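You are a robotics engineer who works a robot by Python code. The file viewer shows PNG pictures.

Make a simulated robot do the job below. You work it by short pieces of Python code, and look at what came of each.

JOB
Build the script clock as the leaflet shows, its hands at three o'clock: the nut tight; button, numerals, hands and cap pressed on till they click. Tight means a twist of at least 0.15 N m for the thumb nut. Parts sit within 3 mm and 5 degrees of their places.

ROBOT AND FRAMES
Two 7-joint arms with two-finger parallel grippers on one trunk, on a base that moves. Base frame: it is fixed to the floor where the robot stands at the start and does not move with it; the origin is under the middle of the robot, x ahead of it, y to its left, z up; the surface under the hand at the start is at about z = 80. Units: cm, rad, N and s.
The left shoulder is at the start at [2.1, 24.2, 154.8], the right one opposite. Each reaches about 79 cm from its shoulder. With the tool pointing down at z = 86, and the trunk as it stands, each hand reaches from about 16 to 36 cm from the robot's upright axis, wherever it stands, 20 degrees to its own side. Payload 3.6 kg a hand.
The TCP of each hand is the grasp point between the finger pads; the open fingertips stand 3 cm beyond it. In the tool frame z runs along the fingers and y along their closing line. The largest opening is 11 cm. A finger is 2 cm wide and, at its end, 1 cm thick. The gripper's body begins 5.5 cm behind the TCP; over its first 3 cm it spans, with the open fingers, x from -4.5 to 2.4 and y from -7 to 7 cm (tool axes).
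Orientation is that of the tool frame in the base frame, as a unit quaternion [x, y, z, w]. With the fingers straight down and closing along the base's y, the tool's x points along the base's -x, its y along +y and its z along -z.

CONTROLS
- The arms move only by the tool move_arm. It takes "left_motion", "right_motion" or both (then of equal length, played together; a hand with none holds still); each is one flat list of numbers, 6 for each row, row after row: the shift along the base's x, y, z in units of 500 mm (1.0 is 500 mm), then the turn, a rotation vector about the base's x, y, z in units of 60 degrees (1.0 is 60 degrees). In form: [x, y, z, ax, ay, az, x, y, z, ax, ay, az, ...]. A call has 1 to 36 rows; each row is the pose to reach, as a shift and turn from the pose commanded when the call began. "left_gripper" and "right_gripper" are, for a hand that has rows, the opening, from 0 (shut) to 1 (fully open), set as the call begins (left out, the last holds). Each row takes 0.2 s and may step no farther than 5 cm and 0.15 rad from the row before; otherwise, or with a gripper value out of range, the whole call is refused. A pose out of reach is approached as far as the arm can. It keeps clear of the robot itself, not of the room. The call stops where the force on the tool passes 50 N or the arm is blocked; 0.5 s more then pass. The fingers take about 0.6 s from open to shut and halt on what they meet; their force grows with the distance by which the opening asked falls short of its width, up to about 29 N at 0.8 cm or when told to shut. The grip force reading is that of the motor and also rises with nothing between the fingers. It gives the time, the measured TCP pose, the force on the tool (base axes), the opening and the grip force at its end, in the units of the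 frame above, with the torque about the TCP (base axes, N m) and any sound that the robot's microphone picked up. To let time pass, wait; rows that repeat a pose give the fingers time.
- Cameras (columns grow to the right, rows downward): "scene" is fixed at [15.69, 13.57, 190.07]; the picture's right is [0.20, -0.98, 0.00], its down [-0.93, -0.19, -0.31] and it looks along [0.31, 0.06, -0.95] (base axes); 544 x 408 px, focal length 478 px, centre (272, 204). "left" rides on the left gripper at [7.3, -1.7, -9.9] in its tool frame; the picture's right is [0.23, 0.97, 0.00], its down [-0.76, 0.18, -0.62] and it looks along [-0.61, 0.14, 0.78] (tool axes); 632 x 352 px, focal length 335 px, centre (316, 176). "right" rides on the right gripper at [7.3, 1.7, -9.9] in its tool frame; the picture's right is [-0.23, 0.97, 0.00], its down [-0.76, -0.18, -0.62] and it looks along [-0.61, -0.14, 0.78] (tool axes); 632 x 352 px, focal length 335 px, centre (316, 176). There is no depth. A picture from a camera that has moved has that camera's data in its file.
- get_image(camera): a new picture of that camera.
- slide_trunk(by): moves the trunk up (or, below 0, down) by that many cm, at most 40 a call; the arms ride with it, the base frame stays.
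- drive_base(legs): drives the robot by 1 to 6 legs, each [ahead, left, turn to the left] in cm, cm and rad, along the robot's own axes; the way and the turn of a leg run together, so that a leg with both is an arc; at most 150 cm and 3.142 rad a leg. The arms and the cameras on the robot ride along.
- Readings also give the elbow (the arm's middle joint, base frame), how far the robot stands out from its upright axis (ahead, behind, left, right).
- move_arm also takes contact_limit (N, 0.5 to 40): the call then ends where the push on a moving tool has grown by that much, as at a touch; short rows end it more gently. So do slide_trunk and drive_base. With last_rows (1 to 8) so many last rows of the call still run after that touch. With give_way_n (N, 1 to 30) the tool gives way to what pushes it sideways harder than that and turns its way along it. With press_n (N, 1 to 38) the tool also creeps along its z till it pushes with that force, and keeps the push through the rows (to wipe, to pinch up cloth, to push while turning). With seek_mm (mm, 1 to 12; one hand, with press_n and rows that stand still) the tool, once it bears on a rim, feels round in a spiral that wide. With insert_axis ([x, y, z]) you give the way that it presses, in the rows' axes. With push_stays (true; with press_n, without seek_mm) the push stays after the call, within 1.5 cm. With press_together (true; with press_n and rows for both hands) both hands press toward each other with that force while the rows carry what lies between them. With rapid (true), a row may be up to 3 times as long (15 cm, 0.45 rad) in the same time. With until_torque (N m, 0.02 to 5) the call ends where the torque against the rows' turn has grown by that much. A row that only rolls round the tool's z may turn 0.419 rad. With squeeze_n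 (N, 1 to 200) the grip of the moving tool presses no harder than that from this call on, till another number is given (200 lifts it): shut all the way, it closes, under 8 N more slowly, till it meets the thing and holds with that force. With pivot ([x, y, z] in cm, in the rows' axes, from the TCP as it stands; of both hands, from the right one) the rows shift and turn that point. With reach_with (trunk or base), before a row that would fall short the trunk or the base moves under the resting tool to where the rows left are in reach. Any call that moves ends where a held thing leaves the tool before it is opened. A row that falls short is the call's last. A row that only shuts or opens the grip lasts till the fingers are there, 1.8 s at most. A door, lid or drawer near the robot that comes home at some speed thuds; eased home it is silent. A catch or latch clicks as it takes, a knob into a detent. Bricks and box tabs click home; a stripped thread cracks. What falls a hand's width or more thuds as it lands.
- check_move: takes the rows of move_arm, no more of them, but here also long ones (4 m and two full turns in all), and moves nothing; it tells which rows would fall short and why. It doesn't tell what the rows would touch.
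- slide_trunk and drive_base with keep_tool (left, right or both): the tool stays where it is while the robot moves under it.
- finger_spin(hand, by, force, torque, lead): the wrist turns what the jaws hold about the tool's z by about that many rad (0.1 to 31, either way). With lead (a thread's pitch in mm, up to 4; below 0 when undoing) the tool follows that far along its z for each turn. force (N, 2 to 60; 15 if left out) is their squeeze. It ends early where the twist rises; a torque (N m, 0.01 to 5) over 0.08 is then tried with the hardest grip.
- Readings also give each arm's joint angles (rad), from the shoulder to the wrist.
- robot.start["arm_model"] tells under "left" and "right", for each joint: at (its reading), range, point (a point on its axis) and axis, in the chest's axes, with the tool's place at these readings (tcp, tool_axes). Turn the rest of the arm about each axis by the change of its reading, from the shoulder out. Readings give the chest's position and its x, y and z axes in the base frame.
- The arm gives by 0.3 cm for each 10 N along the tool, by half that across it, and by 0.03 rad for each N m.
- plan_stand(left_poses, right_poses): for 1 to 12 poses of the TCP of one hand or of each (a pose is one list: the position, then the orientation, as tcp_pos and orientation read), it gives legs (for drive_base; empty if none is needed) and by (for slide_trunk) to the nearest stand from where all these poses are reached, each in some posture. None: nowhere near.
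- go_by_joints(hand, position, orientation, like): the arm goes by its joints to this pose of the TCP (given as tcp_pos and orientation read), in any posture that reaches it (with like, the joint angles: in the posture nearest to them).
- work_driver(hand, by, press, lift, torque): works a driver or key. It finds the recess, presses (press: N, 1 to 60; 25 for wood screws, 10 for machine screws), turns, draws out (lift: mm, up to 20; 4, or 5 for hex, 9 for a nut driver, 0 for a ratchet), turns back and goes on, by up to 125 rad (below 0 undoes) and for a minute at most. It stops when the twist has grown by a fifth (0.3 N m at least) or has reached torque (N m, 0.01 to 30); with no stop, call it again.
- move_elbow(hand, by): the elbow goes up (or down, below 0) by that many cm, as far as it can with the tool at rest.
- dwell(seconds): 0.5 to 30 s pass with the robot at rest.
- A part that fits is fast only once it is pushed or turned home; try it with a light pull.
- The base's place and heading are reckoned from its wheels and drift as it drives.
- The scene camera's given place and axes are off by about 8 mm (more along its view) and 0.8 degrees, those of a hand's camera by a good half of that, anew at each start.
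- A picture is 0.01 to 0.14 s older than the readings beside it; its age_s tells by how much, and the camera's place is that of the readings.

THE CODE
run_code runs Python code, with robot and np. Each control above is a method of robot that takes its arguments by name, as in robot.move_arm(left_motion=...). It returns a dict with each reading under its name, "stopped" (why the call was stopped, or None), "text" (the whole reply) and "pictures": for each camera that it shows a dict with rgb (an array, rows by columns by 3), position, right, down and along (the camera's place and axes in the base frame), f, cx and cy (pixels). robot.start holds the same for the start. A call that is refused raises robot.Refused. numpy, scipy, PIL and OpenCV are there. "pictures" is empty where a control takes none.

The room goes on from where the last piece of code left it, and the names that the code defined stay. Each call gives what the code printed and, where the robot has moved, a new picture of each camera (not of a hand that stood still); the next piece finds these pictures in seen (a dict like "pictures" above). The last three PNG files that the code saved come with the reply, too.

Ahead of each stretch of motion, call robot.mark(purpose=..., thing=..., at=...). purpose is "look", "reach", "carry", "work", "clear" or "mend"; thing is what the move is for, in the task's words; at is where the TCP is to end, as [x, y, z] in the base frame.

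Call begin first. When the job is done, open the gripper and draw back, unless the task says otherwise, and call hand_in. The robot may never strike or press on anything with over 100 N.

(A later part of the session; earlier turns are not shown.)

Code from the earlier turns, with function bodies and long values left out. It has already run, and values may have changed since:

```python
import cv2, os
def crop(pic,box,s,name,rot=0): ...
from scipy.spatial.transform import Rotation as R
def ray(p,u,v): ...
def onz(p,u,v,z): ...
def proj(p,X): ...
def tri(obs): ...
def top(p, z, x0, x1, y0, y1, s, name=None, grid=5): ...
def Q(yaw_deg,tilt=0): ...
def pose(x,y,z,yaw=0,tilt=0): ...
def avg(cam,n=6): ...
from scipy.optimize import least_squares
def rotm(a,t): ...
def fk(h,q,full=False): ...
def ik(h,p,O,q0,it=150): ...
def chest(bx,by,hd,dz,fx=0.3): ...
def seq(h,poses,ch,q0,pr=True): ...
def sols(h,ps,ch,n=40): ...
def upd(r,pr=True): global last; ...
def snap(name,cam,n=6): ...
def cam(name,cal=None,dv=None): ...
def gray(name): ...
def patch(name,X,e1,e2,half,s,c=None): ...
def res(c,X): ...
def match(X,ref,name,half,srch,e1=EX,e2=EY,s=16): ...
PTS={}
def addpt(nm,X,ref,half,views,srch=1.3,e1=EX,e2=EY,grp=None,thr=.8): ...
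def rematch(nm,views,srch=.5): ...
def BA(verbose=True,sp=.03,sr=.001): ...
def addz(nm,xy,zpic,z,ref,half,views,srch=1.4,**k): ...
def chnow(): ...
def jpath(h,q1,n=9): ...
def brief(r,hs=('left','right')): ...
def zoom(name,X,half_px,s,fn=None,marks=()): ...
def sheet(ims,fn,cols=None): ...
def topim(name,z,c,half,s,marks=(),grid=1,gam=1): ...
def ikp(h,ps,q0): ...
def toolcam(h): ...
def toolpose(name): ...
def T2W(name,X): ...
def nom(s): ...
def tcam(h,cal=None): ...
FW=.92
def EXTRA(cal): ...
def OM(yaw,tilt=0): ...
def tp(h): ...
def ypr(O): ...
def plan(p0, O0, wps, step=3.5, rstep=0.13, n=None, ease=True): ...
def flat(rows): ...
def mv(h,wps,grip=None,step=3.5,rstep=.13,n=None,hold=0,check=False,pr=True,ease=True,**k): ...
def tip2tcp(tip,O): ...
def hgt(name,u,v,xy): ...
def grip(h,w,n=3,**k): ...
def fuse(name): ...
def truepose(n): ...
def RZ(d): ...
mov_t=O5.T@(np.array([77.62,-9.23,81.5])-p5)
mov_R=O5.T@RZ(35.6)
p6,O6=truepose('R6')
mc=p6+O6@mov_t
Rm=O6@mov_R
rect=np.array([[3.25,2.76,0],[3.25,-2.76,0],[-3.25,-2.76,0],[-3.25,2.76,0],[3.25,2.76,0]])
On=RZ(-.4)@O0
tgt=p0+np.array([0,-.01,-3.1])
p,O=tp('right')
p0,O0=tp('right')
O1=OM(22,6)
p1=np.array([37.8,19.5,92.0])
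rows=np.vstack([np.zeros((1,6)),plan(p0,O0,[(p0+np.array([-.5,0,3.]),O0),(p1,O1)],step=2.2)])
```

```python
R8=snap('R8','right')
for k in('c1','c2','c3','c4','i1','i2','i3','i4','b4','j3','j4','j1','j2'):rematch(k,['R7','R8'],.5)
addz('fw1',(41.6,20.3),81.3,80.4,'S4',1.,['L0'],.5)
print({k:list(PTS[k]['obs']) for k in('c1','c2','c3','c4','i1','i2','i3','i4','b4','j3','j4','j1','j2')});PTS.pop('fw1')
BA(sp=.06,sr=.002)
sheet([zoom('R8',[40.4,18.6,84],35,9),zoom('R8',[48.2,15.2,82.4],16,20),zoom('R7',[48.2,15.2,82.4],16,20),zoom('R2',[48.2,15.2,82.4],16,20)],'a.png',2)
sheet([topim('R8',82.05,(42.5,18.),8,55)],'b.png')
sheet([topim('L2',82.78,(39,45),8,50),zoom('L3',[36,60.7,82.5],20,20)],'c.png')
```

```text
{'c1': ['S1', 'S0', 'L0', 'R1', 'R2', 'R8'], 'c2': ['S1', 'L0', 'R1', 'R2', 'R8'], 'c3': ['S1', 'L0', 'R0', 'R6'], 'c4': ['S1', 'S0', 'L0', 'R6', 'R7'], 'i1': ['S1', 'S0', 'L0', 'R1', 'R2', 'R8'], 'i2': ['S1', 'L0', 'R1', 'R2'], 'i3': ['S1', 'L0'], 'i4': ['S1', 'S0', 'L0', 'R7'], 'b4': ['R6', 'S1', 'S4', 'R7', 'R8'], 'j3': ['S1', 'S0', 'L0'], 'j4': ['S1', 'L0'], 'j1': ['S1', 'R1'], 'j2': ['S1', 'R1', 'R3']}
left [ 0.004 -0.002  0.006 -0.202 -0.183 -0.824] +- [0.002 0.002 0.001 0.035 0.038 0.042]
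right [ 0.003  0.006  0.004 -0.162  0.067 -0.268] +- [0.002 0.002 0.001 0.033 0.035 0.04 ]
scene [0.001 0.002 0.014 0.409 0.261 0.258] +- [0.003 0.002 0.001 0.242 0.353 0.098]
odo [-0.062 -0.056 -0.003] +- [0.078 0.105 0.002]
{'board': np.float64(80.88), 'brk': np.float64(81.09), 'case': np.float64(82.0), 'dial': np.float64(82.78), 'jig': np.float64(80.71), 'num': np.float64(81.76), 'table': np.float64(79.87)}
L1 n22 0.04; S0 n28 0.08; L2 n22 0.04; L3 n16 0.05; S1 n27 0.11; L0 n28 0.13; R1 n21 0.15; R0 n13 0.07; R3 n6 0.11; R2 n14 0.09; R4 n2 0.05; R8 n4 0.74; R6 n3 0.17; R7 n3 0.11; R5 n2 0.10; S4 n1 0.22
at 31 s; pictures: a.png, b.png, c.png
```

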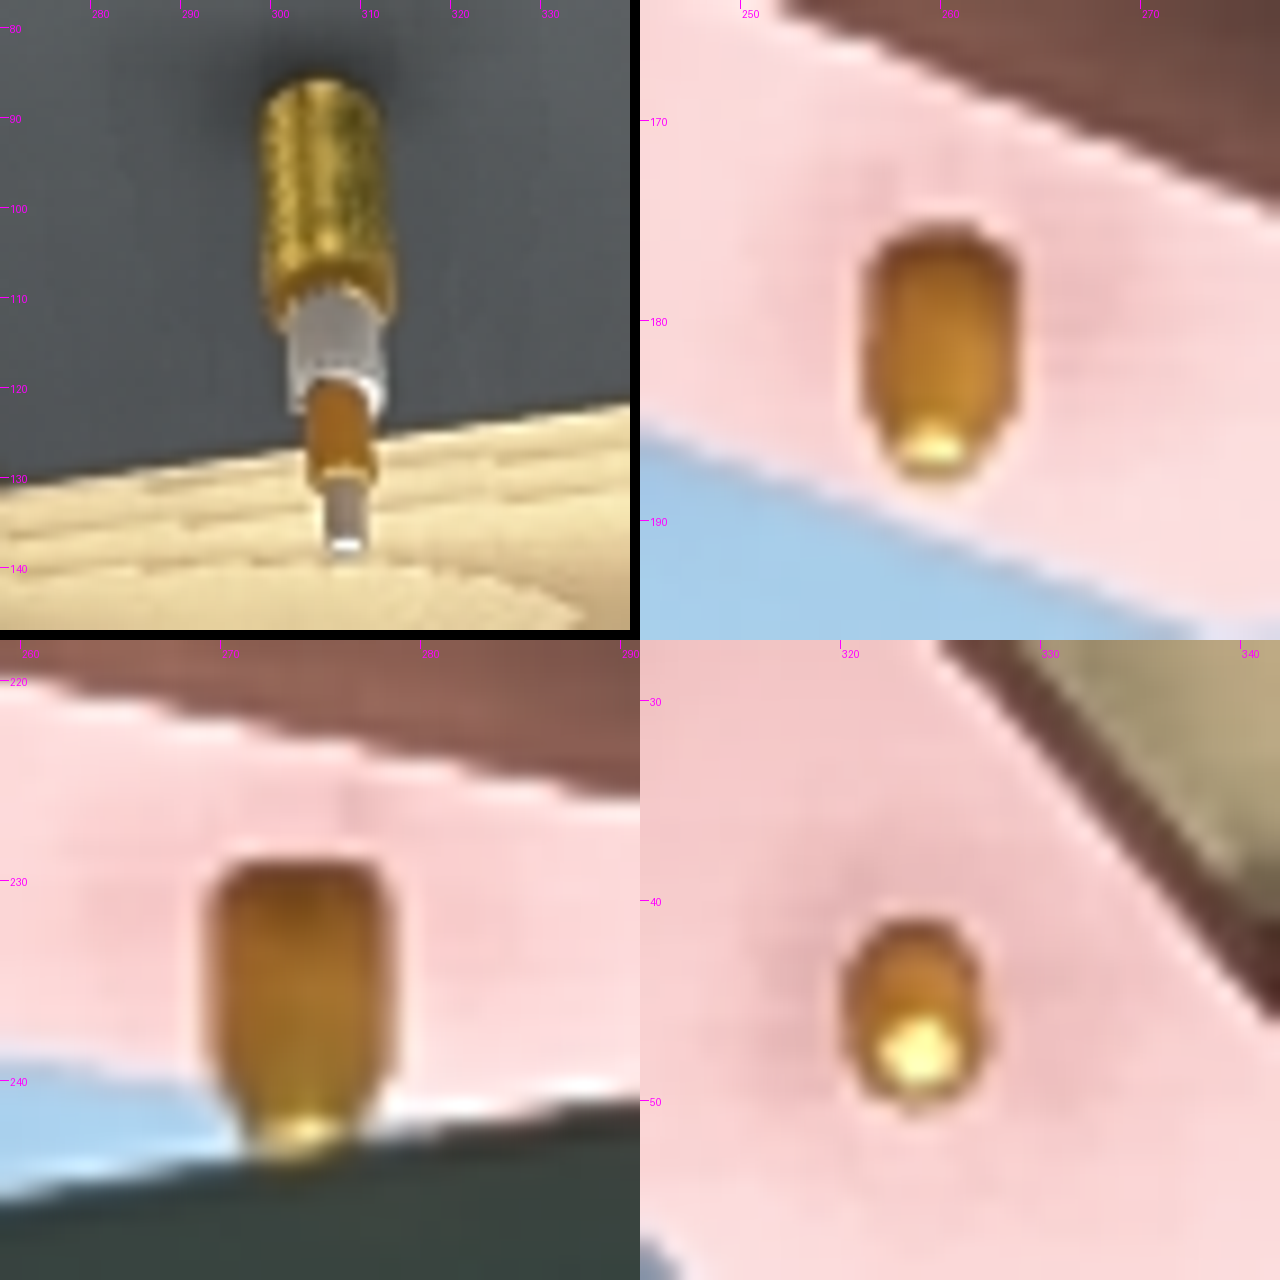

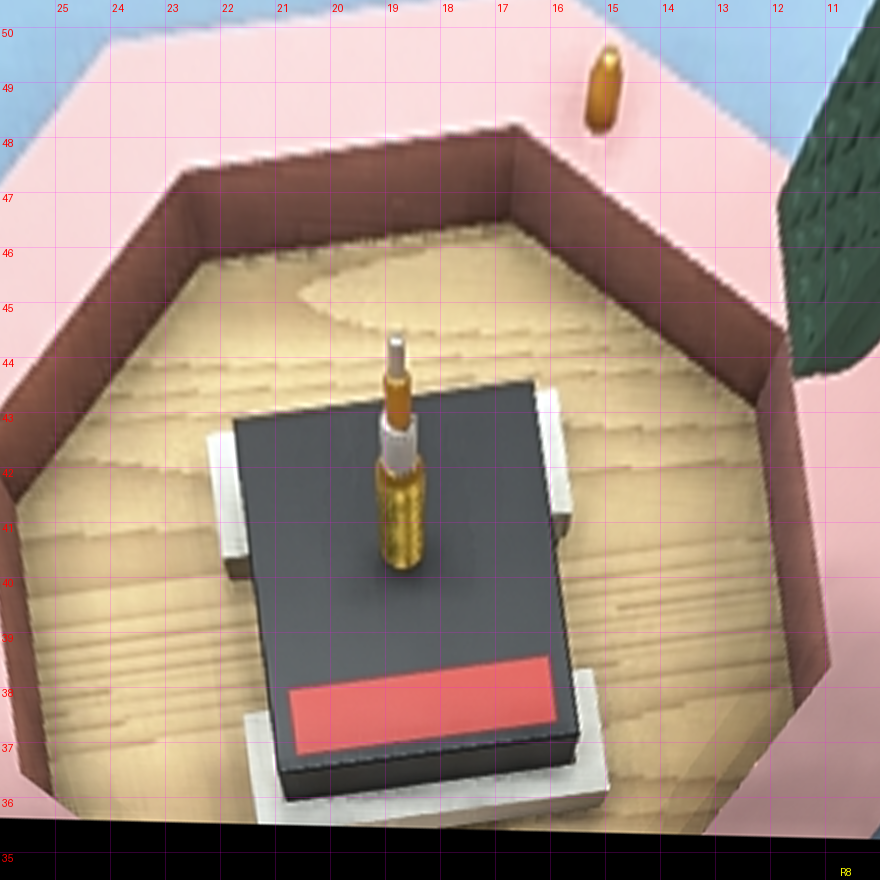

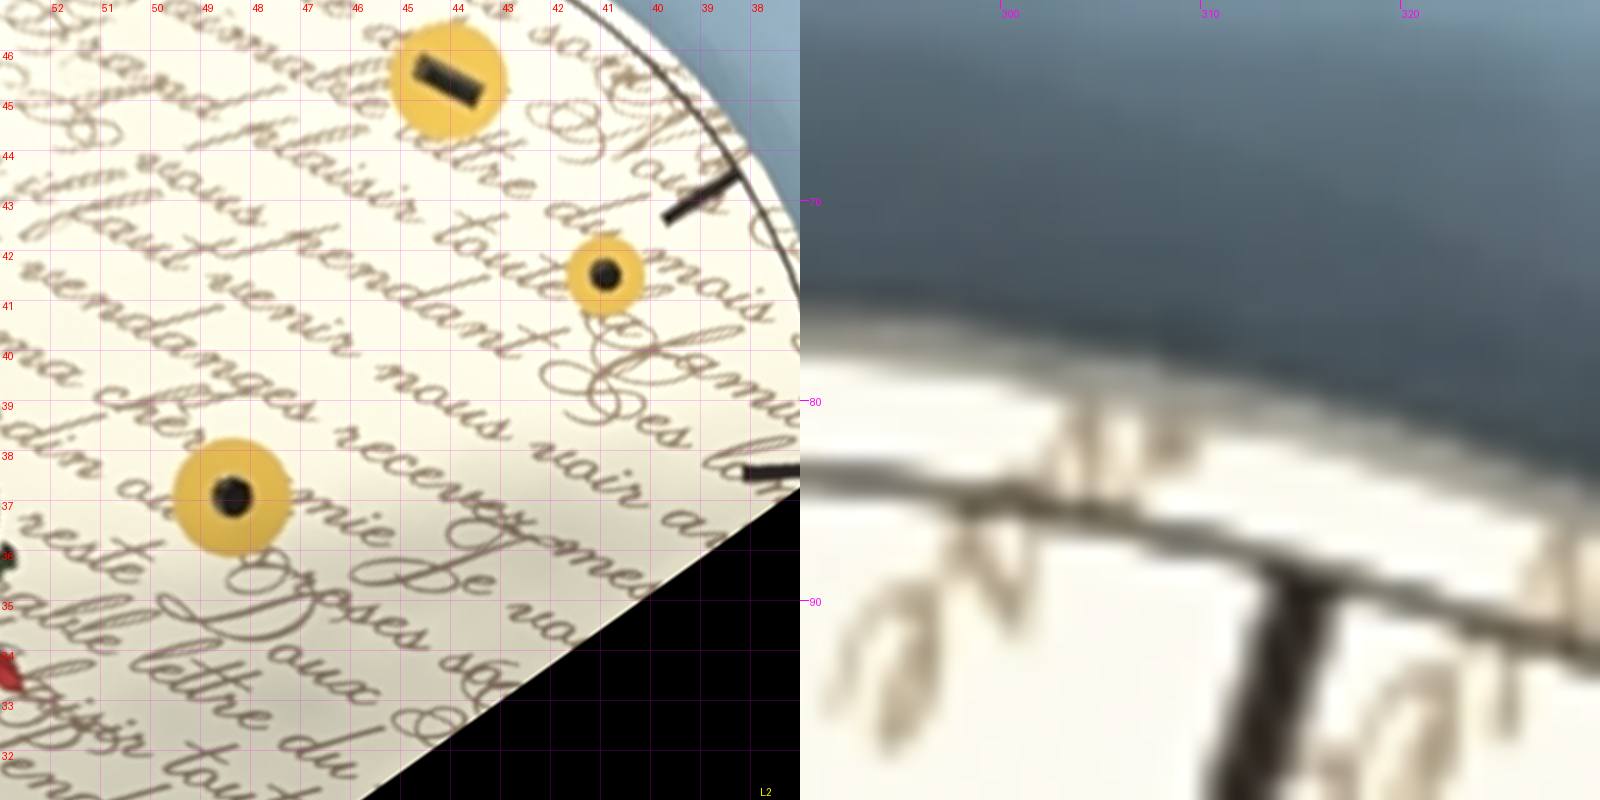

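```python
for k in PTS:
    for v in('R7','R8','R6'):
        if v in PTS[k]['obs']:print(k,v,(proj(cam(v),PTS[k]['X'])-PTS[k]['obs'][v]).round(2))
def U(a): return np.array([np.cos(np.radians(a)),np.sin(np.radians(a)),0])
def dposes(c,phi,z,d):
    c=np.array([c[0],c[1],z]);return {'right':(c+d*U(phi),OM(phi+180)),'left':(c-d*U(phi),OM(phi))}
def rows_abs(h,poses):
    p0,O0=tp(h);return np.array([np.r_[p-p0,R.from_matrix(O@O0.T).as_rotvec()] for p,O in poses])
DC=np.array([37.08,48.35]);SH=np.array([40.5,18.65])
for phi in(-84,-92,-100):
    L=[dposes(DC,phi,91.5,13.6),dposes(DC,phi,84.3,13.6),dposes(DC,phi,84.3,12.1),dposes(DC,phi,89.5,12.1),dposes((DC+SH)/2,phi+17,89.5,12.1),dposes(SH,phi+34.6,89.5,12.1),dposes(SH,phi+34.6,84,12.1),dposes(SH,phi+34.6,84,14),dposes(SH,phi+34.6,91,15)]
    rr=[(np.array([39.5,26,91.5]),OM(55,5))]+[l['right'] for l in L];ll=[tp('left')]+[l['left'] for l in L]
    print(phi,robot.check_move(right_motion=flat(rows_abs('right',rr)),left_motion=flat(rows_abs('left',ll)))['text'])
```

```text
c1 R8 [ 1.43 -0.25]
c2 R8 [-0.95  0.03]
c3 R6 [-0.05 -0.07]
c4 R7 [-0.   -0.16]
c4 R6 [ 0.06 -0.21]
i1 R8 [-0.07  0.52]
i4 R7 [-0.02  0.11]
b4 R7 [-0.02 -0.02]
b4 R8 [ 0.05 -0.07]
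b4 R6 [0.05 0.16]
-84 every row is in reach
-92 every row is in reach
-100 every row is in reach
at 31 s; pictures: scene
```

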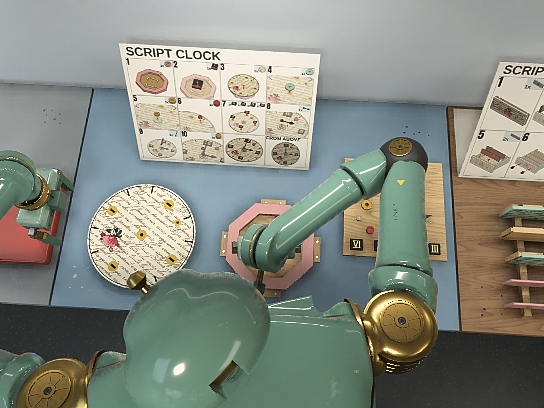

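```python
for k in('c1','c2','i1'):PTS[k]['obs'].pop('R8')
BA(False,sp=.06,sr=.002)
def plan2(wr,wl,step=3.5,rstep=.13,ease=True):
    pr,pl=tp('right'),tp('left')
    n=max(len(plan(*pr,wr,step,rstep,ease=ease)),len(plan(*pl,wl,step,rstep,ease=ease)))
    while True:
        a,b=plan(*pr,wr,step,rstep,n,ease),plan(*pl,wl,step,rstep,n,ease)
        if len(a)==len(b):return a,b
        n=max(len(a),len(b))
def both(a,b,**k):
    t=robot.check_move(right_motion=flat(a),left_motion=flat(b))['text']
    if 'every row' not in t: print(t);return None
    r=brief(robot.move_arm(right_motion=flat(a),left_motion=flat(b),**k))
    for h in('left','right'):p,O=tp(h);print(h,'cam-derived',p.round(2),ypr(O).round(2))
    return r
PHI=-84
A=dposes(DC,PHI,89.5,13.7);B=dposes(DC,PHI,84.5,13.6)
wr=[(np.array([39.8,24,91.0]),OM(42,6)),(A['right'][0]+[.3,-1,0],OM(92)),B['right']];wl=[B['left']]
a,b=plan2(wr,wl)
robot.mark(purpose='reach',thing='dial',at=list(map(float,B['right'][0])))
r=both(a,b);print(B['right'][0],B['left'][0])
```

```text
time_s: 35.7
left_tcp_pos: [35.59, 62.03, 84.69]
left_orientation: [0.669, 0.744, 0.001, 0.0]
left_contact_force: [0.1, -0.3, 1.3]
left_moment: [0.03, 0.02, 0.03]
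left_grip_width: 11.01
left_gripper_force: 0.1
left_joint angles: [1.058, 1.038, -1.175, 1.868, 1.761, -1.787, -0.527]
right_tcp_pos: [38.46, 34.5, 84.75]
right_orientation: [0.743, -0.669, 0.001, -0.002]
right_contact_force: [-0.6, 0.3, -0.2]
right_moment: [0.02, 0.01, -0.03]
right_grip_width: 10.96
right_gripper_force: 0.0
right_joint angles: [1.222, 0.082, -1.515, 1.723, 1.749, -2.028, 1.004]
left joints allow a turn about the tool's z of: [2.443, -3.491]
right joints allow a turn about the tool's z of: [2.094, -4.014]
trunk travel left (down, up): [-29.3, 47.0]
chest position: [11.7, 17.84, 118.04]
left cam-derived [35.6  61.92 84.59] [-83.92  -0.02   0.04]
right cam-derived [38.37 34.41 84.74] [96.02  0.17 -0.24]
[38.502 34.825 84.5  ] [35.658 61.875 84.5  ]
at 36 s; pictures: scene, right, left
```

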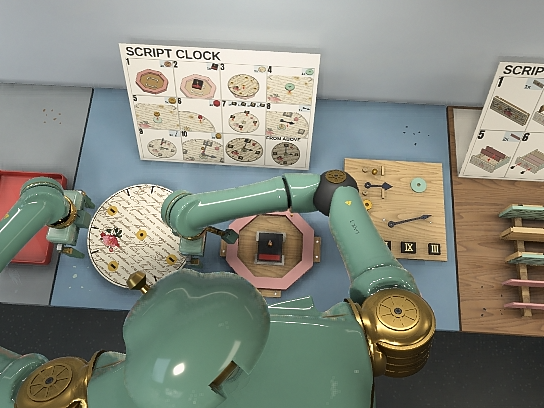

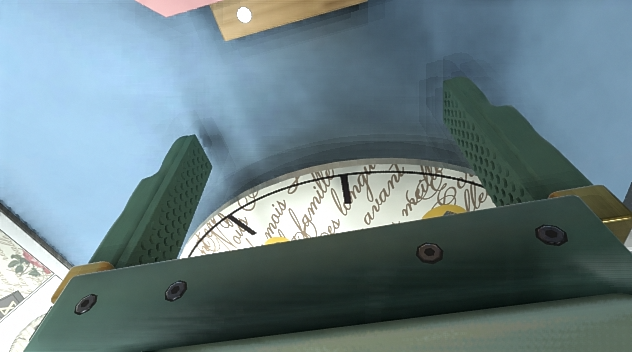

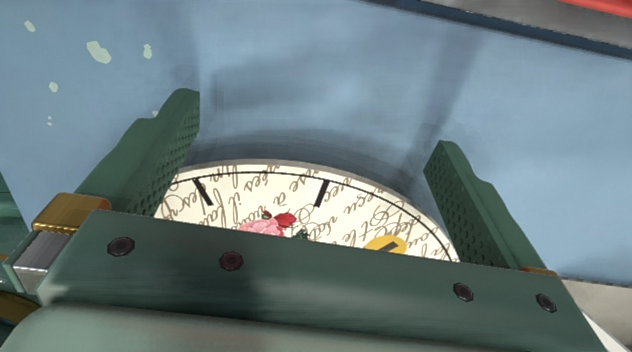

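```python
R9=snap('R9','right');L5=snap('L5','left');S6=snap('S6','scene')
for i,xy in enumerate([(37.6,37.3),(39.8,38),(35.6,38.2),(42.7,38.7)]): addpt(f'dr{i}',[*xy,82.78],'R9',.7,['L0','L1','L2','S0','S4'],.8,grp='dial')
for i,xy in enumerate([(36.5,59.3),(39,59),(34,58.8),(31.3,57.6)]): addpt(f'dl{i}',[*xy,82.78],'L5',.7,['L1','L2','L3','S0','S4'],.8,grp='dial')
rematch('speck',['L5','L3'],.6)
print({k:list(q['obs']) for k,q in PTS.items() if k[:2] in('dr','dl','sp')})
BA(sp=.06,sr=.002)
def ringfit(name,z,c0,r0,a0,a1,w=.25,mode='dark',n=80):
    # points of a circle (dark line, or brightest-gradient edge) in a view
    g=gray(name);c=cam(name);out=[]
    for a in np.linspace(a0,a1,n):
        rr=np.arange(r0-w,r0+w,.01);X=np.array([c0[0],c0[1],z])+rr[:,None]*U(a);uv=proj(c,X).astype(np.float32)
        if uv.min()<1 or uv[:,0].max()>g.shape[1]-1 or uv[:,1].max()>g.shape[0]-1:continue
        v=cv2.remap(g,uv[None,:,0]-.5,uv[None,:,1]-.5,cv2.INTER_CUBIC)[0];v=cv2.GaussianBlur(v[None],(0,0),2)[0]
        s={'dark':-v,'out-':-np.gradient(v),'out+':np.gradient(v)}[mode];i=s.argmax()
        if 2<i<len(rr)-3:out.append(X[i,:2])
    return np.array(out)
def circ(P,c0,r=None,r0=1):
    f=lambda x:np.linalg.norm(P-x[:2],axis=1)-(r if r else x[2])
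    s=least_squares(f,[c0[0],c0[1]]+([] if r else[r0]),loss='cauchy',f_scale=.02);return s.x,np.median(np.abs(s.fun)),len(P)
zd=PTS['dC']['X'][2]
for n in('L1','L2','L3'):print(n,circ(ringfit(n,zd,DC,12.08,0,360,.22,n=300),DC,r0=12.1),circ(ringfit(n,zd,DC,12.5,0,360,.22,'out-',n=300),DC,r0=12.5))
def fingers(n,w=11.0):
    p,O=truepose(n);return [p+np.array([[FW,s*w/2,2],[-FW,s*w/2,2],[-FW,s*(w/2+1),2],[FW,s*(w/2+1),2],[FW,s*w/2,2]])@O.T for s in(-1,1)]
cir=np.array([[*DC,0]])+12.5*np.array([U(a) for a in range(0,361,3)])
sheet([topim('R9',zd,(38.3,36.5),8,42,marks=fingers('R9')+[cir]),topim('L5',zd,(36,60),8,42,marks=fingers('L5')+[cir])],'a.png')
for n in('R9','L5'):print(n,truepose(n)[0],toolpose(n)[0],ypr(truepose(n)[1]))
```

```text
{'speck': ['L2', 'S0', 'L1', 'L5'], 'sp1': ['R2', 'S0', 'R0', 'R1'], 'sp2': ['R2', 'S0', 'R1', 'R4'], 'spk1': ['R5', 'R1', 'R2', 'R0'], 'spk2': ['R5', 'R4', 'R1', 'R2'], 'dr0': ['R9'], 'dr1': ['R9', 'L0', 'L2'], 'dr2': ['R9', 'L0', 'S4'], 'dr3': ['R9', 'L0', 'L1', 'L2', 'S0', 'S4'], 'dl0': ['L5'], 'dl1': ['L5', 'L1', 'L3'], 'dl2': ['L5', 'L1', 'L2', 'L3', 'S0', 'S4'], 'dl3': ['L5', 'L1', 'L2', 'L3']}
left [ 0.004 -0.002  0.006 -0.192 -0.182 -0.857] +- [0.002 0.002 0.001 0.032 0.036 0.041]
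right [ 0.004  0.007  0.004 -0.182  0.075 -0.273] +- [0.002 0.002 0.001 0.032 0.034 0.038]
scene [0.001 0.002 0.013 0.395 0.281 0.246] +- [0.003 0.002 0.001 0.227 0.347 0.088]
odo [-0.065 -0.098 -0.003] +- [0.076 0.102 0.002]
{'board': np.float64(80.88), 'brk': np.float64(81.13), 'case': np.float64(82.02), 'dial': np.float64(82.82), 'jig': np.float64(80.73), 'num': np.float64(81.77), 'table': np.float64(79.85)}
L1 n26 0.07; S0 n30 0.09; L2 n26 0.05; L3 n19 0.05; S1 n27 0.11; L0 n31 0.12; R1 n21 0.14; L5 n4 0.11; R0 n13 0.09; R3 n6 0.11; R2 n14 0.08; R4 n2 0.05; R6 n3 0.16; R7 n3 0.12; R5 n2 0.09; S4 n4 0.20; R8 n1 0.04; R9 n3 0.16
L1 (array([37.017, 48.328, 12.024]), np.float64(0.00955657931779541), 179) (array([37.011, 48.317, 12.468]), np.float64(0.014056988204668386), 183)
L2 (array([37.02 , 48.337, 12.021]), np.float64(0.009050215780801452), 189) (array([37.026, 48.332, 12.451]), np.float64(0.013941157671787607), 201)
L3 (array([37.016, 48.332, 12.022]), np.float64(0.01374517768467065), 201) (array([37.033, 48.369, 12.436]), np.float64(0.02934676236572109), 261)
R9 [38.497 34.384 84.674] [38.375 34.413 84.739] [95.956  0.109 -0.3  ]
L5 [35.613 61.93  84.646] [35.599 61.917 84.588] [-83.92   -0.007   0.051]
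at 36 s; pictures: a.png
```

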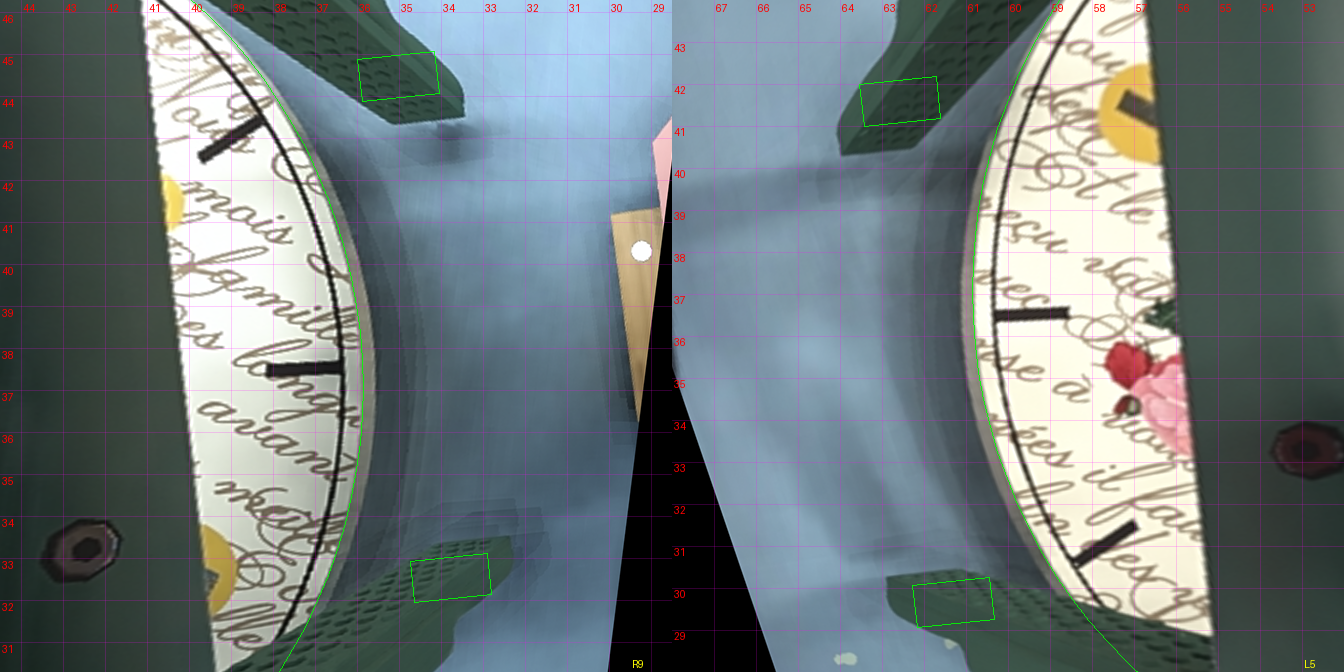

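```python
DC=np.array([37.02,48.33]);C=dposes(DC,PHI,84.6,12.27)
def rel(n,tgt,N):
    p0,O0=truepose(n);return plan(p0,O0,[tgt],n=N)
a,b=rel('R9',C['right'],3),rel('L5',C['left'],3);print(a[-1],b[-1])
robot.mark(purpose='reach',thing='dial',at=list(map(float,C['right'][0])))
r=robot.move_arm(right_motion=flat(a),left_motion=flat(b));print(r['stopped'],r['left_contact_force'],r['right_contact_force'])
z=[0.]*6*6
r=brief(robot.move_arm(right_motion=z,left_motion=z,press_n=10,press_together=True,pivot=[float(x) for x in -12.15*U(PHI)+[0,0,-2.1]]))
for h in('left','right'):p,O=tp(h);print(h,'cam-derived',p.round(2),ypr(O).round(2))
```

```text
[-0.195  1.743 -0.074 -0.002  0.005  0.001] [ 0.124 -1.397 -0.046 -0.     0.001 -0.001]
None [-0.3, 0.8, 0.2] [1.0, -1.4, 0.8]
time_s: 38.1
left_tcp_pos: [35.54, 60.71, 84.48]
left_orientation: [0.667, 0.745, 0.004, -0.003]
left_contact_force: [-1.0, 9.1, 0.3]
left_mean force: [-0.13, 8.05, 0.58]
left_moment: [0.18, 0.01, 0.01]
left_grip_width: 11.01
left_gripper_force: 0.1
left_joint angles: [1.059, 1.019, -1.19, 1.895, 1.747, -1.801, -0.468]
right_tcp_pos: [38.32, 36.41, 84.62]
right_orientation: [0.745, -0.667, 0.002, 0.004]
right_contact_force: [0.8, -10.4, 0.4]
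right_mean force: [0.68, -8.64, 0.37]
right_moment: [-0.23, 0.05, 0.04]
right_grip_width: 11.0
right_gripper_force: 1.5
right_joint angles: [1.229, 0.019, -1.51, 1.632, 1.759, -2.025, 0.972]
left joints allow a turn about the tool's z of: [2.443, -3.491]
right joints allow a turn about the tool's z of: [2.094, -4.014]
trunk travel left (down, up): [-29.3, 47.0]
chest position: [11.7, 17.82, 118.04]
left cam-derived [35.72 60.62 84.46] [-83.78  -0.54   0.04]
right cam-derived [38.2  36.35 84.61] [96.22 -0.51  0.38]
at 38 s; pictures: scene, right, left
```

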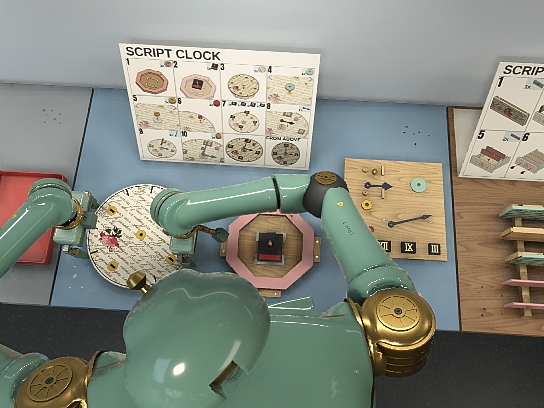

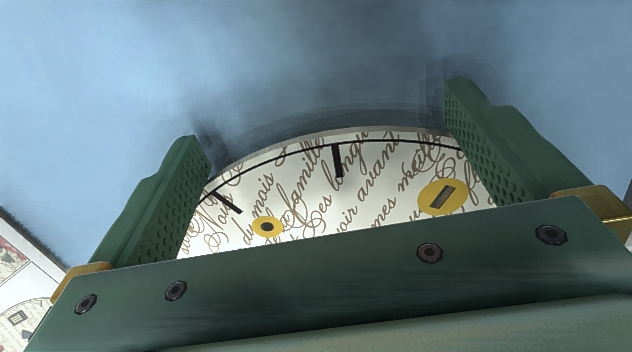

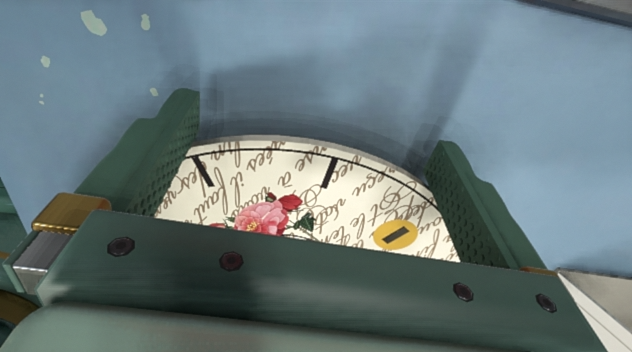

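```python
R10=snap('R10','right');L6=snap('L6','left')
def together(rows,press=10,**k):
    pr,_=tp('right');pl,_=tp('left');piv=(pl-pr)/2+np.array([0,0,-2.1])
    r=brief(robot.move_arm(right_motion=flat(rows),left_motion=flat(rows),press_n=press,press_together=True,pivot=[float(x) for x in piv],**k))
    for h in('left','right'):p,O=tp(h);print(h,'cam-derived',p.round(2),ypr(O).round(2))
    return r
I3=np.eye(3);Z3=np.zeros(3)
rows=plan(Z3,I3,[([0,0,4.0],I3)],n=5)
robot.mark(purpose='carry',thing='dial',at=[38.2,36.35,88.6])
r=together(rows)
```

```text
time_s: 39.5
left_tcp_pos: [35.62, 60.58, 88.56]
left_orientation: [0.668, 0.744, 0.004, -0.004]
left_contact_force: [-0.4, 9.4, -1.0]
left_moment: [0.22, 0.05, 0.03]
left_grip_width: 11.01
left_gripper_force: 0.1
left_joint angles: [1.148, 1.049, -1.185, 1.953, 1.868, -1.899, -0.398]
right_tcp_pos: [38.24, 36.38, 88.48]
right_orientation: [0.744, -0.668, 0.001, 0.005]
right_contact_force: [1.9, -9.2, -0.7]
right_moment: [-0.17, -0.05, 0.03]
right_grip_width: 11.0
right_gripper_force: 1.6
right_joint angles: [1.328, 0.021, -1.503, 1.688, 1.887, -2.065, 1.049]
left joints allow a turn about the tool's z of: [2.618, -3.491]
right joints allow a turn about the tool's z of: [2.094, -4.363]
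trunk travel left (down, up): [-29.3, 47.0]
chest position: [11.71, 17.84, 118.04]
left cam-derived [35.7  60.7  88.49] [-83.74  -0.61   0.09]
right cam-derived [38.25 36.23 88.56] [96.09 -0.41  0.35]
at 40 s; pictures: scene, right, left
```

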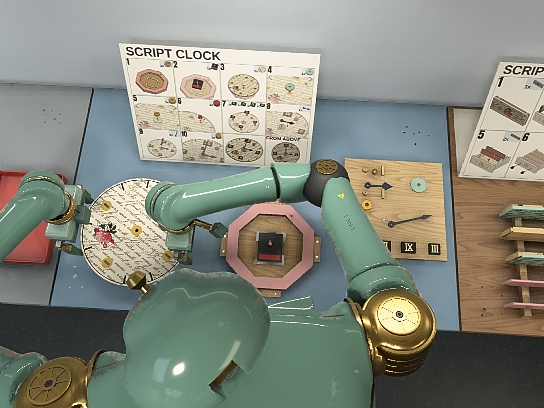

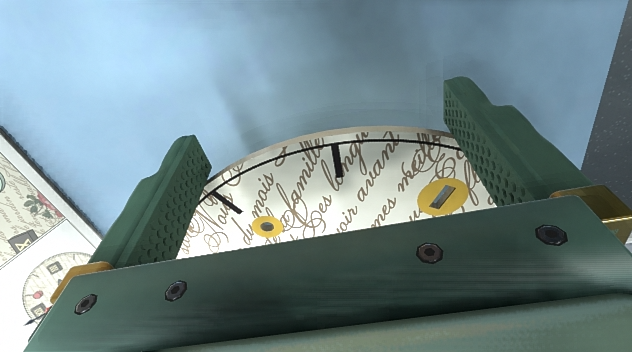

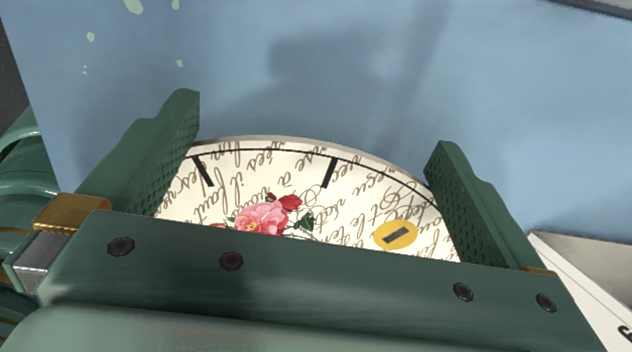

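```python
R11=snap('R11','right');L7=snap('L7','left');S7=snap('S7','scene')
for xy in((37.4,20.7),(37.9,16.2)):
    X=np.array([*xy,82.05]);m=match(X,'R8','S7',.55,.5);print(m and (onz(cam('S7'),*m[0],82.05)-X,m[1]))
def blob(name,X,rad,fn,s=30):
    # centroid of a colour feature on the level plane through X
    X=np.array(X,float)
    for it in range(3):
        im=top(cam(name),X[2],X[0]-rad,X[0]+rad,X[1]-rad,X[1]+rad,s).astype(float);n=im.shape[0]
        ii,jj=np.mgrid[:im.shape[0],:im.shape[1]];dx=rad-(ii+.5)/s;dy=rad-(jj+.5)/s
        w=np.clip(fn(im),0,None)*(dx*dx+dy*dy<rad*rad);X=X+[(w*dx).sum()/w.sum(),(w*dy).sum()/w.sum(),0]
    return X
yellow=lambda im:np.clip((im[...,0]-im[...,2])/(im[...,0]+1)-.3,0,.2)+np.clip((110-im[...,0])/200,0,.2)
dark=lambda im:np.percentile(im[...,0],70)*.8-im[...,0]
print('dial hole now',blob('S7',[37,48.4,86.8],.9,dark),'before',blob('S4',[37,48.4,82.82],.9,dark))
print('pin',blob('S4',[48.25,15.1,82.5],.7,lambda im:np.percentile(im[...,2],70)*.85-im[...,2]))
pr,_=tp('right');pl,_=tp('left');mid=(pr+pl)/2;print(mid)
SH=np.array([40.45,18.63]);d=np.r_[SH-[37.0,48.42],0]
wps=[(d*.2+[0,0,1.8],RZ(34.5*.2)),(d*.75+[0,0,1.9],RZ(34.5*.75)),(d+[0,0,.5],RZ(34.5))]
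rows=plan(Z3,I3,wps,step=2.2);print(len(rows))
robot.mark(purpose='carry',thing='dial',at=[48.4,9.4,89.0])
r=together(rows)
```

```text
None
(array([-0.062,  0.003,  0.   ]), np.float32(0.88525))
dial hole now [36.946 48.315 86.8  ] before [37.019 48.289 82.82 ]
pin [48.214 15.046 82.5  ]
[36.972 48.465 88.521]
16
time_s: 43.2
left_tcp_pos: [33.89, 26.23, 89.01]
left_orientation: [0.42, 0.908, 0.001, -0.003]
left_contact_force: [-0.7, -0.1, 0.3]
left_moment: [0.01, 0.0, 0.02]
left_grip_width: 11.01
left_gripper_force: 0.0
left_joint angles: [1.428, 0.18, -1.662, 2.11, 1.89, -1.96, 1.316]
right_tcp_pos: [47.14, 11.24, 89.14]
right_orientation: [0.908, -0.42, -0.001, 0.001]
right_contact_force: [0.0, 1.3, -0.3]
right_moment: [0.02, 0.05, -0.03]
right_grip_width: 10.94
right_gripper_force: 0.1
right_joint angles: [1.182, 0.906, -1.325, 2.29, 1.871, -2.012, 0.119]
left joints allow a turn about the tool's z of: [4.712, -0.524]
right joints allow a turn about the tool's z of: [2.967, -3.491]
trunk travel left (down, up): [-29.3, 47.0]
chest position: [11.71, 17.82, 118.04]
left cam-derived [34.14 26.04 89.06] [-49.68  -0.42  -0.12]
right cam-derived [47.18 11.24 89.1 ] [130.26   0.03   0.16]
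at 43 s; pictures: scene, right, left
```

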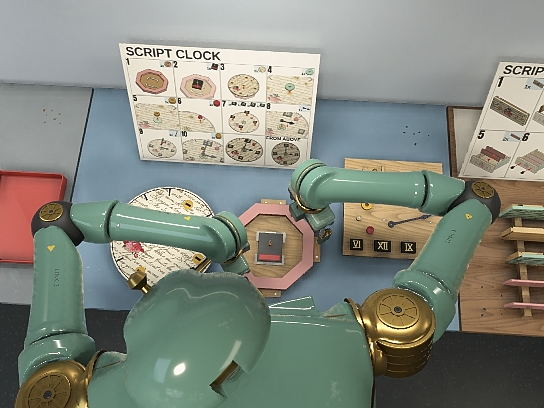

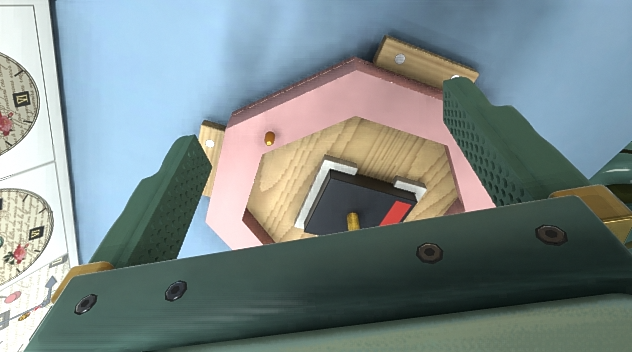

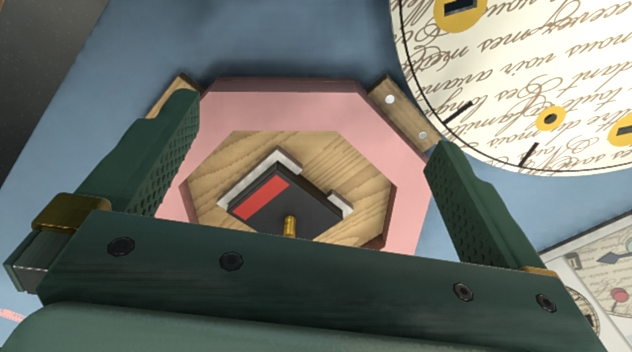

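```python
print(r['text'][-600:])
R12=snap('R12','right');L8=snap('L8','left');S8=snap('S8','scene')
crop(S8,(90,170,260,310),8,'a.png')
crop(L8,(340,0,632,200),4,'b.png',180)
sheet([topim(n,82.82,(38,41),15,22,grid=2) for n in('S8','L8')],'c.png')
```

```text
ontact_force: [0.0, 1.3, -0.3]
right_moment: [0.02, 0.05, -0.03]
right_grip_width: 10.94
right_gripper_force: 0.1
right_joint angles: [1.182, 0.906, -1.325, 2.29, 1.871, -2.012, 0.119]
right_elbow: [49.03, -17.76, 107.19]
left joints allow a turn about the tool's z of: [4.712, -0.524]
right joints allow a turn about the tool's z of: [2.967, -3.491]
trunk travel left (down, up): [-29.3, 47.0]
robot x, y, heading: [6.56, 15.59, 0.395]
stands out: [44.5, 29.8, 33.2, 53.8]
chest position: [11.71, 17.82, 118.04]
chest axes: [[0.9112, 0.382, -0.1543], [-0.3867, 0.9222, 0.0], [0.1423, 0.0597, 0.988]]
at 43 s; pictures: a.png, b.png, c.png
```

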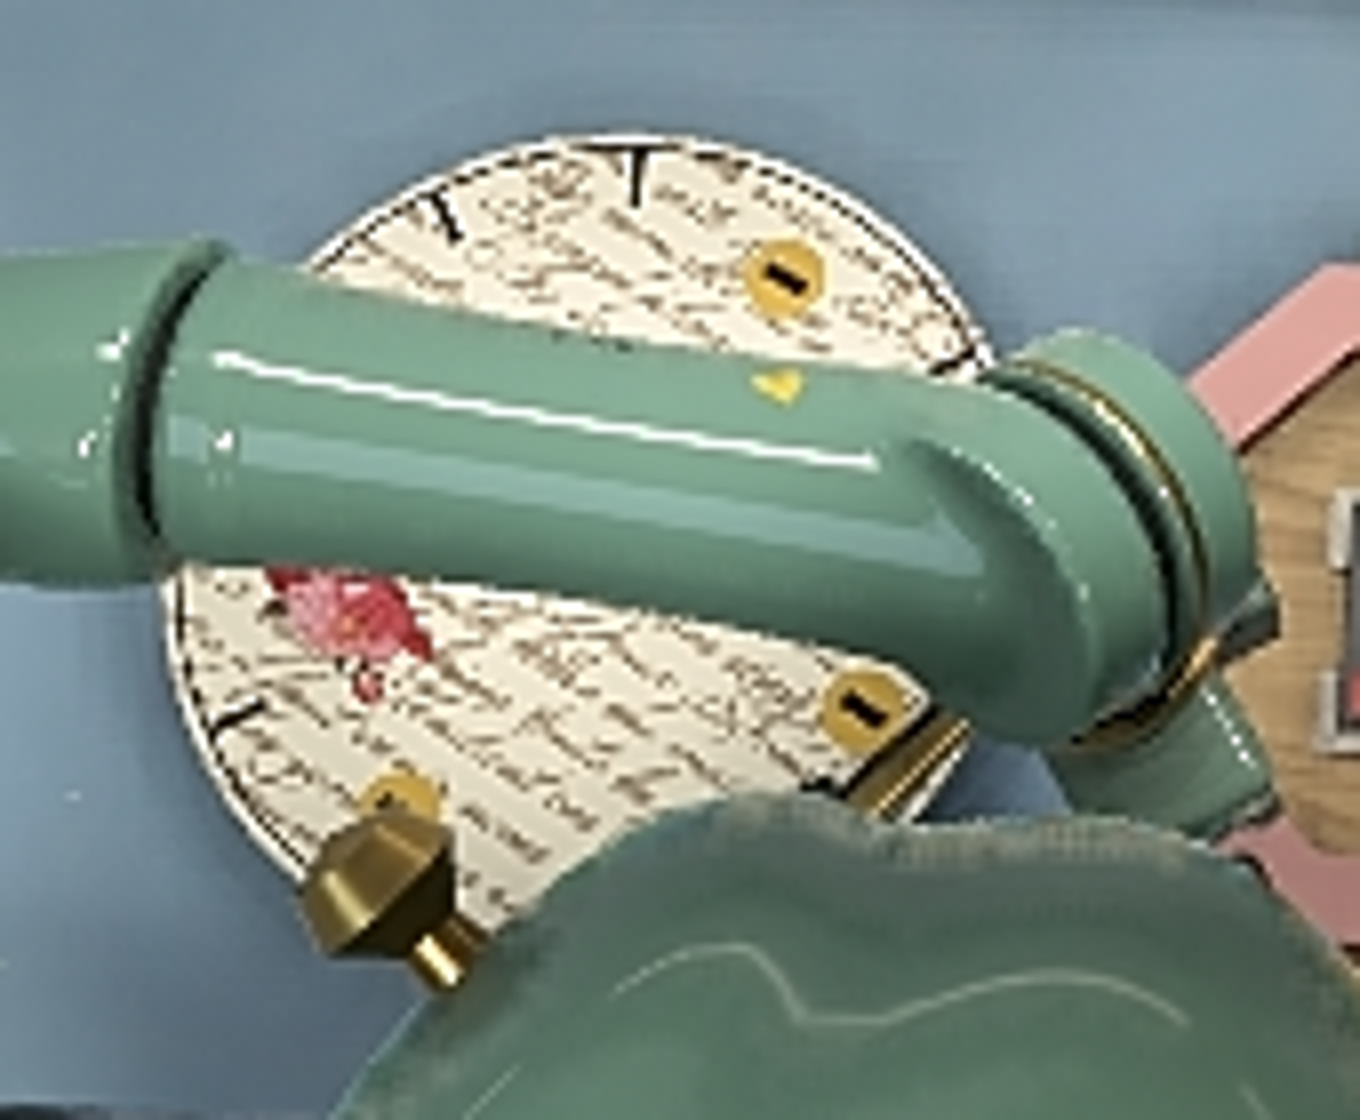

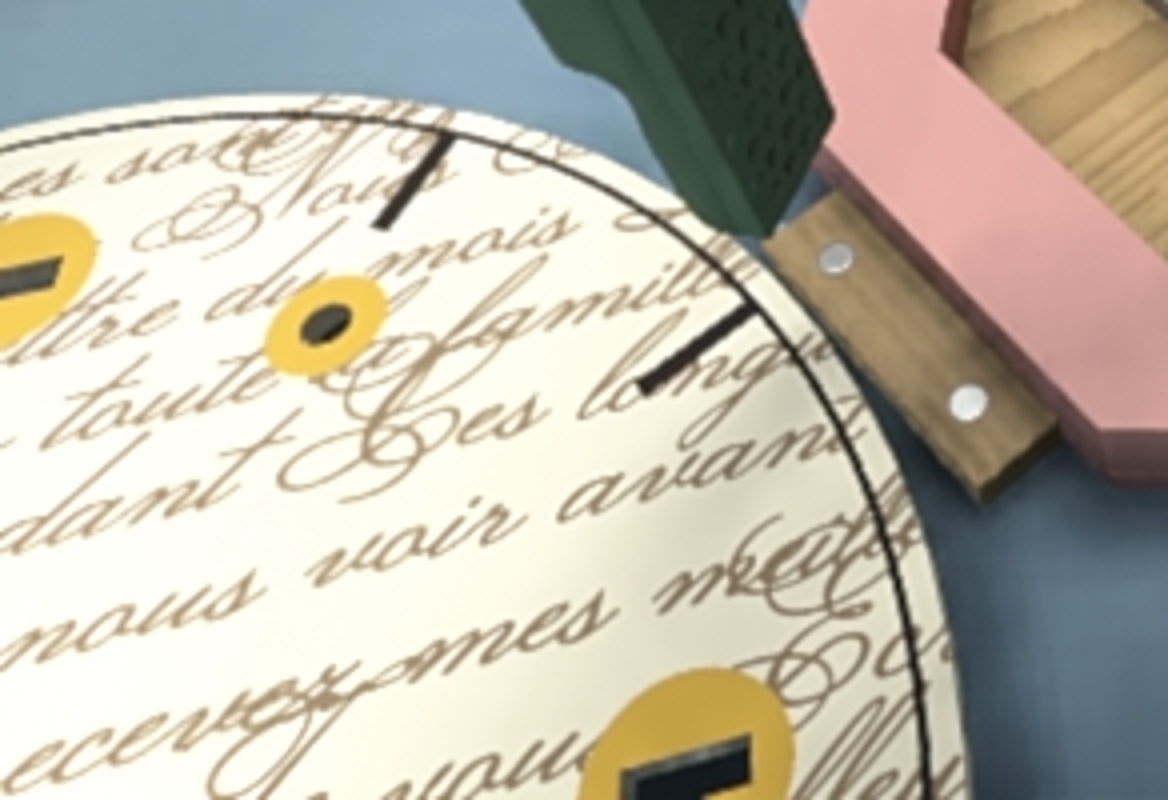

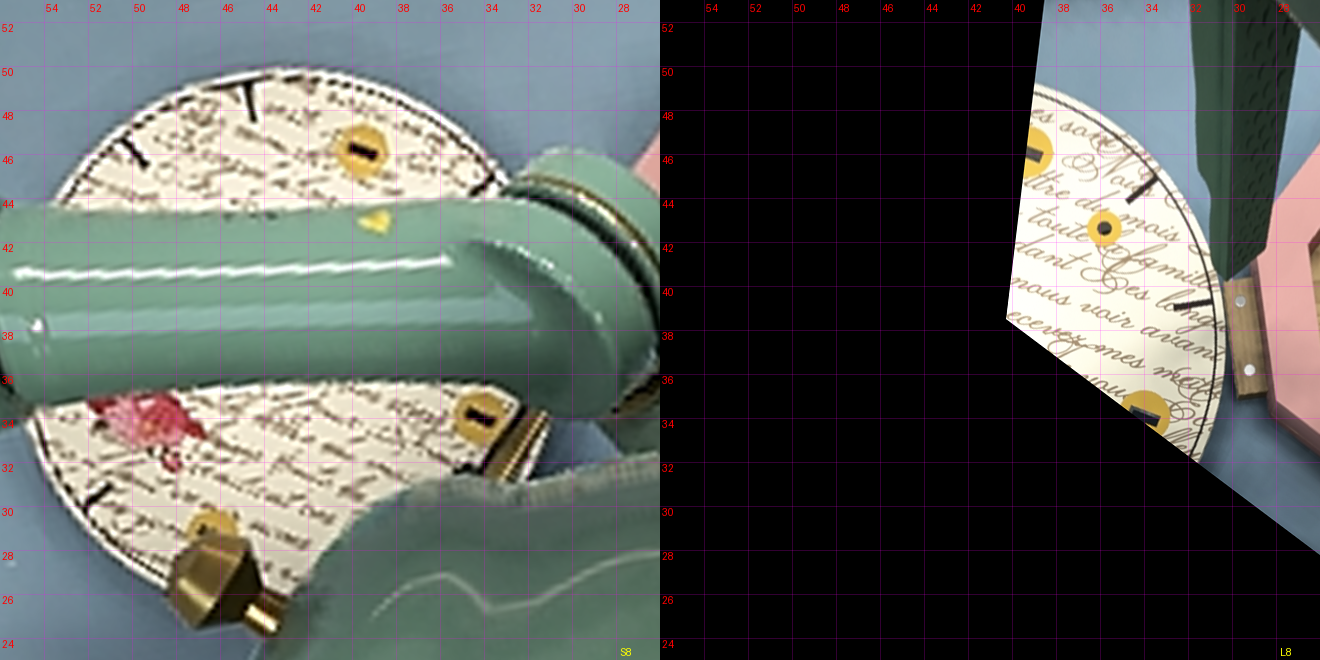

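```python
# dial features in the dial's own frame (x toward 12), from the first views
D0=np.array([37.02,48.33,PTS['dC']['X'][2]])
sl={k:blob('S4',[*v,D0[2]],.95,dark) for k,v in dict(s12=(45.4,44.1),s9=(41.3,56.7),s3=(32.8,40.0)).items()}
sl['s12L']=blob('L2',[45.4,44.1,D0[2]],1.0,dark);sl['s9L']=blob('L3',[41.3,56.7,D0[2]],1.0,dark);sl['s6L']=blob('L2',[28.7,52.6,D0[2]],1.0,dark)
sl['pinL']=blob('L2',[41.5,40.9,D0[2]],.6,dark);sl['pinR']=blob('R9',[41.5,40.9,D0[2]],.6,dark);sl['cL']=blob('L2',D0,.8,dark)
for k,v in sl.items():d=v-D0;print(k,v,np.hypot(*d[:2]).round(2),np.degrees(np.arctan2(d[1],d[0])).round(2))
for nm,X,rad in(('s12',(46.15,39.55),.95),('s3',(34.05,34.2),.95),('pin',(42.6,35.85),.6),('t1',(44.4,34.1),1),('t11',(48.4,44.6),1)):
    o=[]
    for n in('S8','L8'):
        try:o.append(blob(n,[*X,D0[2]],rad,dark).round(2))
        except Exception as e:o.append(None)
    print(nm,o)
sheet([topim('L8',82.0,(38,27),9,36,grid=1),topim('R12',82.0,(44,17),9,36,grid=1)],'a.png')
```

```text
code38:11: RuntimeWarning: invalid value encountered in scalar divide
  w=np.clip(fn(im),0,None)*(dx*dx+dy*dy<rad*rad);X=X+[(w*dx).sum()/w.sum(),(w*dy).sum()/w.sum(),0]
Traceback (most recent call last):
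  File "code40", line 6, in <module>
    sl['pinL']=blob('L2',[41.5,40.9,D0[2]],.6,dark);sl['pinR']=blob('R9',[41.5,40.9,D0[2]],.6,dark);sl['cL']=blob('L2',D0,.8,dark)
                                                               ~~~~^^^^^^^^^^^^^^^^^^^^^^^^^^^^^^^^
  File "code38", line 9, in blob
    im=top(cam(name),X[2],X[0]-rad,X[0]+rad,X[1]-rad,X[1]+rad,s).astype(float);n=im.shape[0]
       ~~~^^^^^^^^^^^^^^^^^^^^^^^^^^^^^^^^^^^^^^^^^^^^^^^^^^^^^^
  File "code3", line 21, in top
    H=int((x1-x0)*s);W=int((y1-y0)*s)
ValueError: cannot convert float NaN to integer
at 43 s; pictures: none, as the robot has not moved
```

```python
sl['cL']=blob('L2',D0,.8,dark)
for k,v in sl.items():d=v-D0;print(k,v,np.hypot(*d[:2]).round(2),np.degrees(np.arctan2(d[1],d[0])).round(2))
import warnings;warnings.simplefilter('ignore')
for nm,X,rad in(('s12',(46.15,39.55),.95),('s3',(34.05,34.2),.95),('pin',(42.6,35.85),.6),('t11',(48.4,44.6),1.1)):
    o=[]
    for n in('S8','L8'):
        try:o.append(blob(n,[*X,D0[2]],rad,dark).round(2))
        except Exception as e:o.append(None)
    print(nm,o)
c1=[37.47,42.93]
print(circ(np.vstack([ringfit('S8',D0[2],c1,12.47,-45,45,.3,'out-'),ringfit('S8',D0[2],c1,12.47,108,150,.3,'out-')]),c1,r0=12.5),circ(ringfit('L8',D0[2],c1,12.02,-115,-25,.22),c1,r0=12.02))
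sheet([topim('L8',82.0,(38,27),9,36,grid=1),topim('R12',82.0,(44,17),9,36,grid=1)],'a.png')
```

```text
s12 [45.294 43.962 82.815] 9.36 -27.83
s9 [41.304 56.579 82.815] 9.29 62.56
s3 [32.677 39.988 82.815] 9.4 -117.51
s12L [45.301 44.017 82.815] 9.34 -27.52
s9L [41.322 56.663 82.815] 9.38 62.7
s6L [28.727 52.616 82.815] 9.33 152.67
pinL [41.433 40.872 82.815] 8.67 -59.39
cL [37.005 48.322 82.815] 0.02 -152.51
s12 [array([46.11, 39.51, 82.82]), None]
s3 [array([34.01, 34.17, 82.82]), array([  nan,   nan, 82.82])]
pin [None, array([42.61, 35.79, 82.82])]
t11 [array([48.94, 44.85, 82.82]), None]
(array([37.39 , 42.881, 12.459]), np.float64(0.0228217612513264), 160) (array([37.441, 42.656, 11.927]), np.float64(0.0060383632369340745), 77)
at 43 s; pictures: a.png
```

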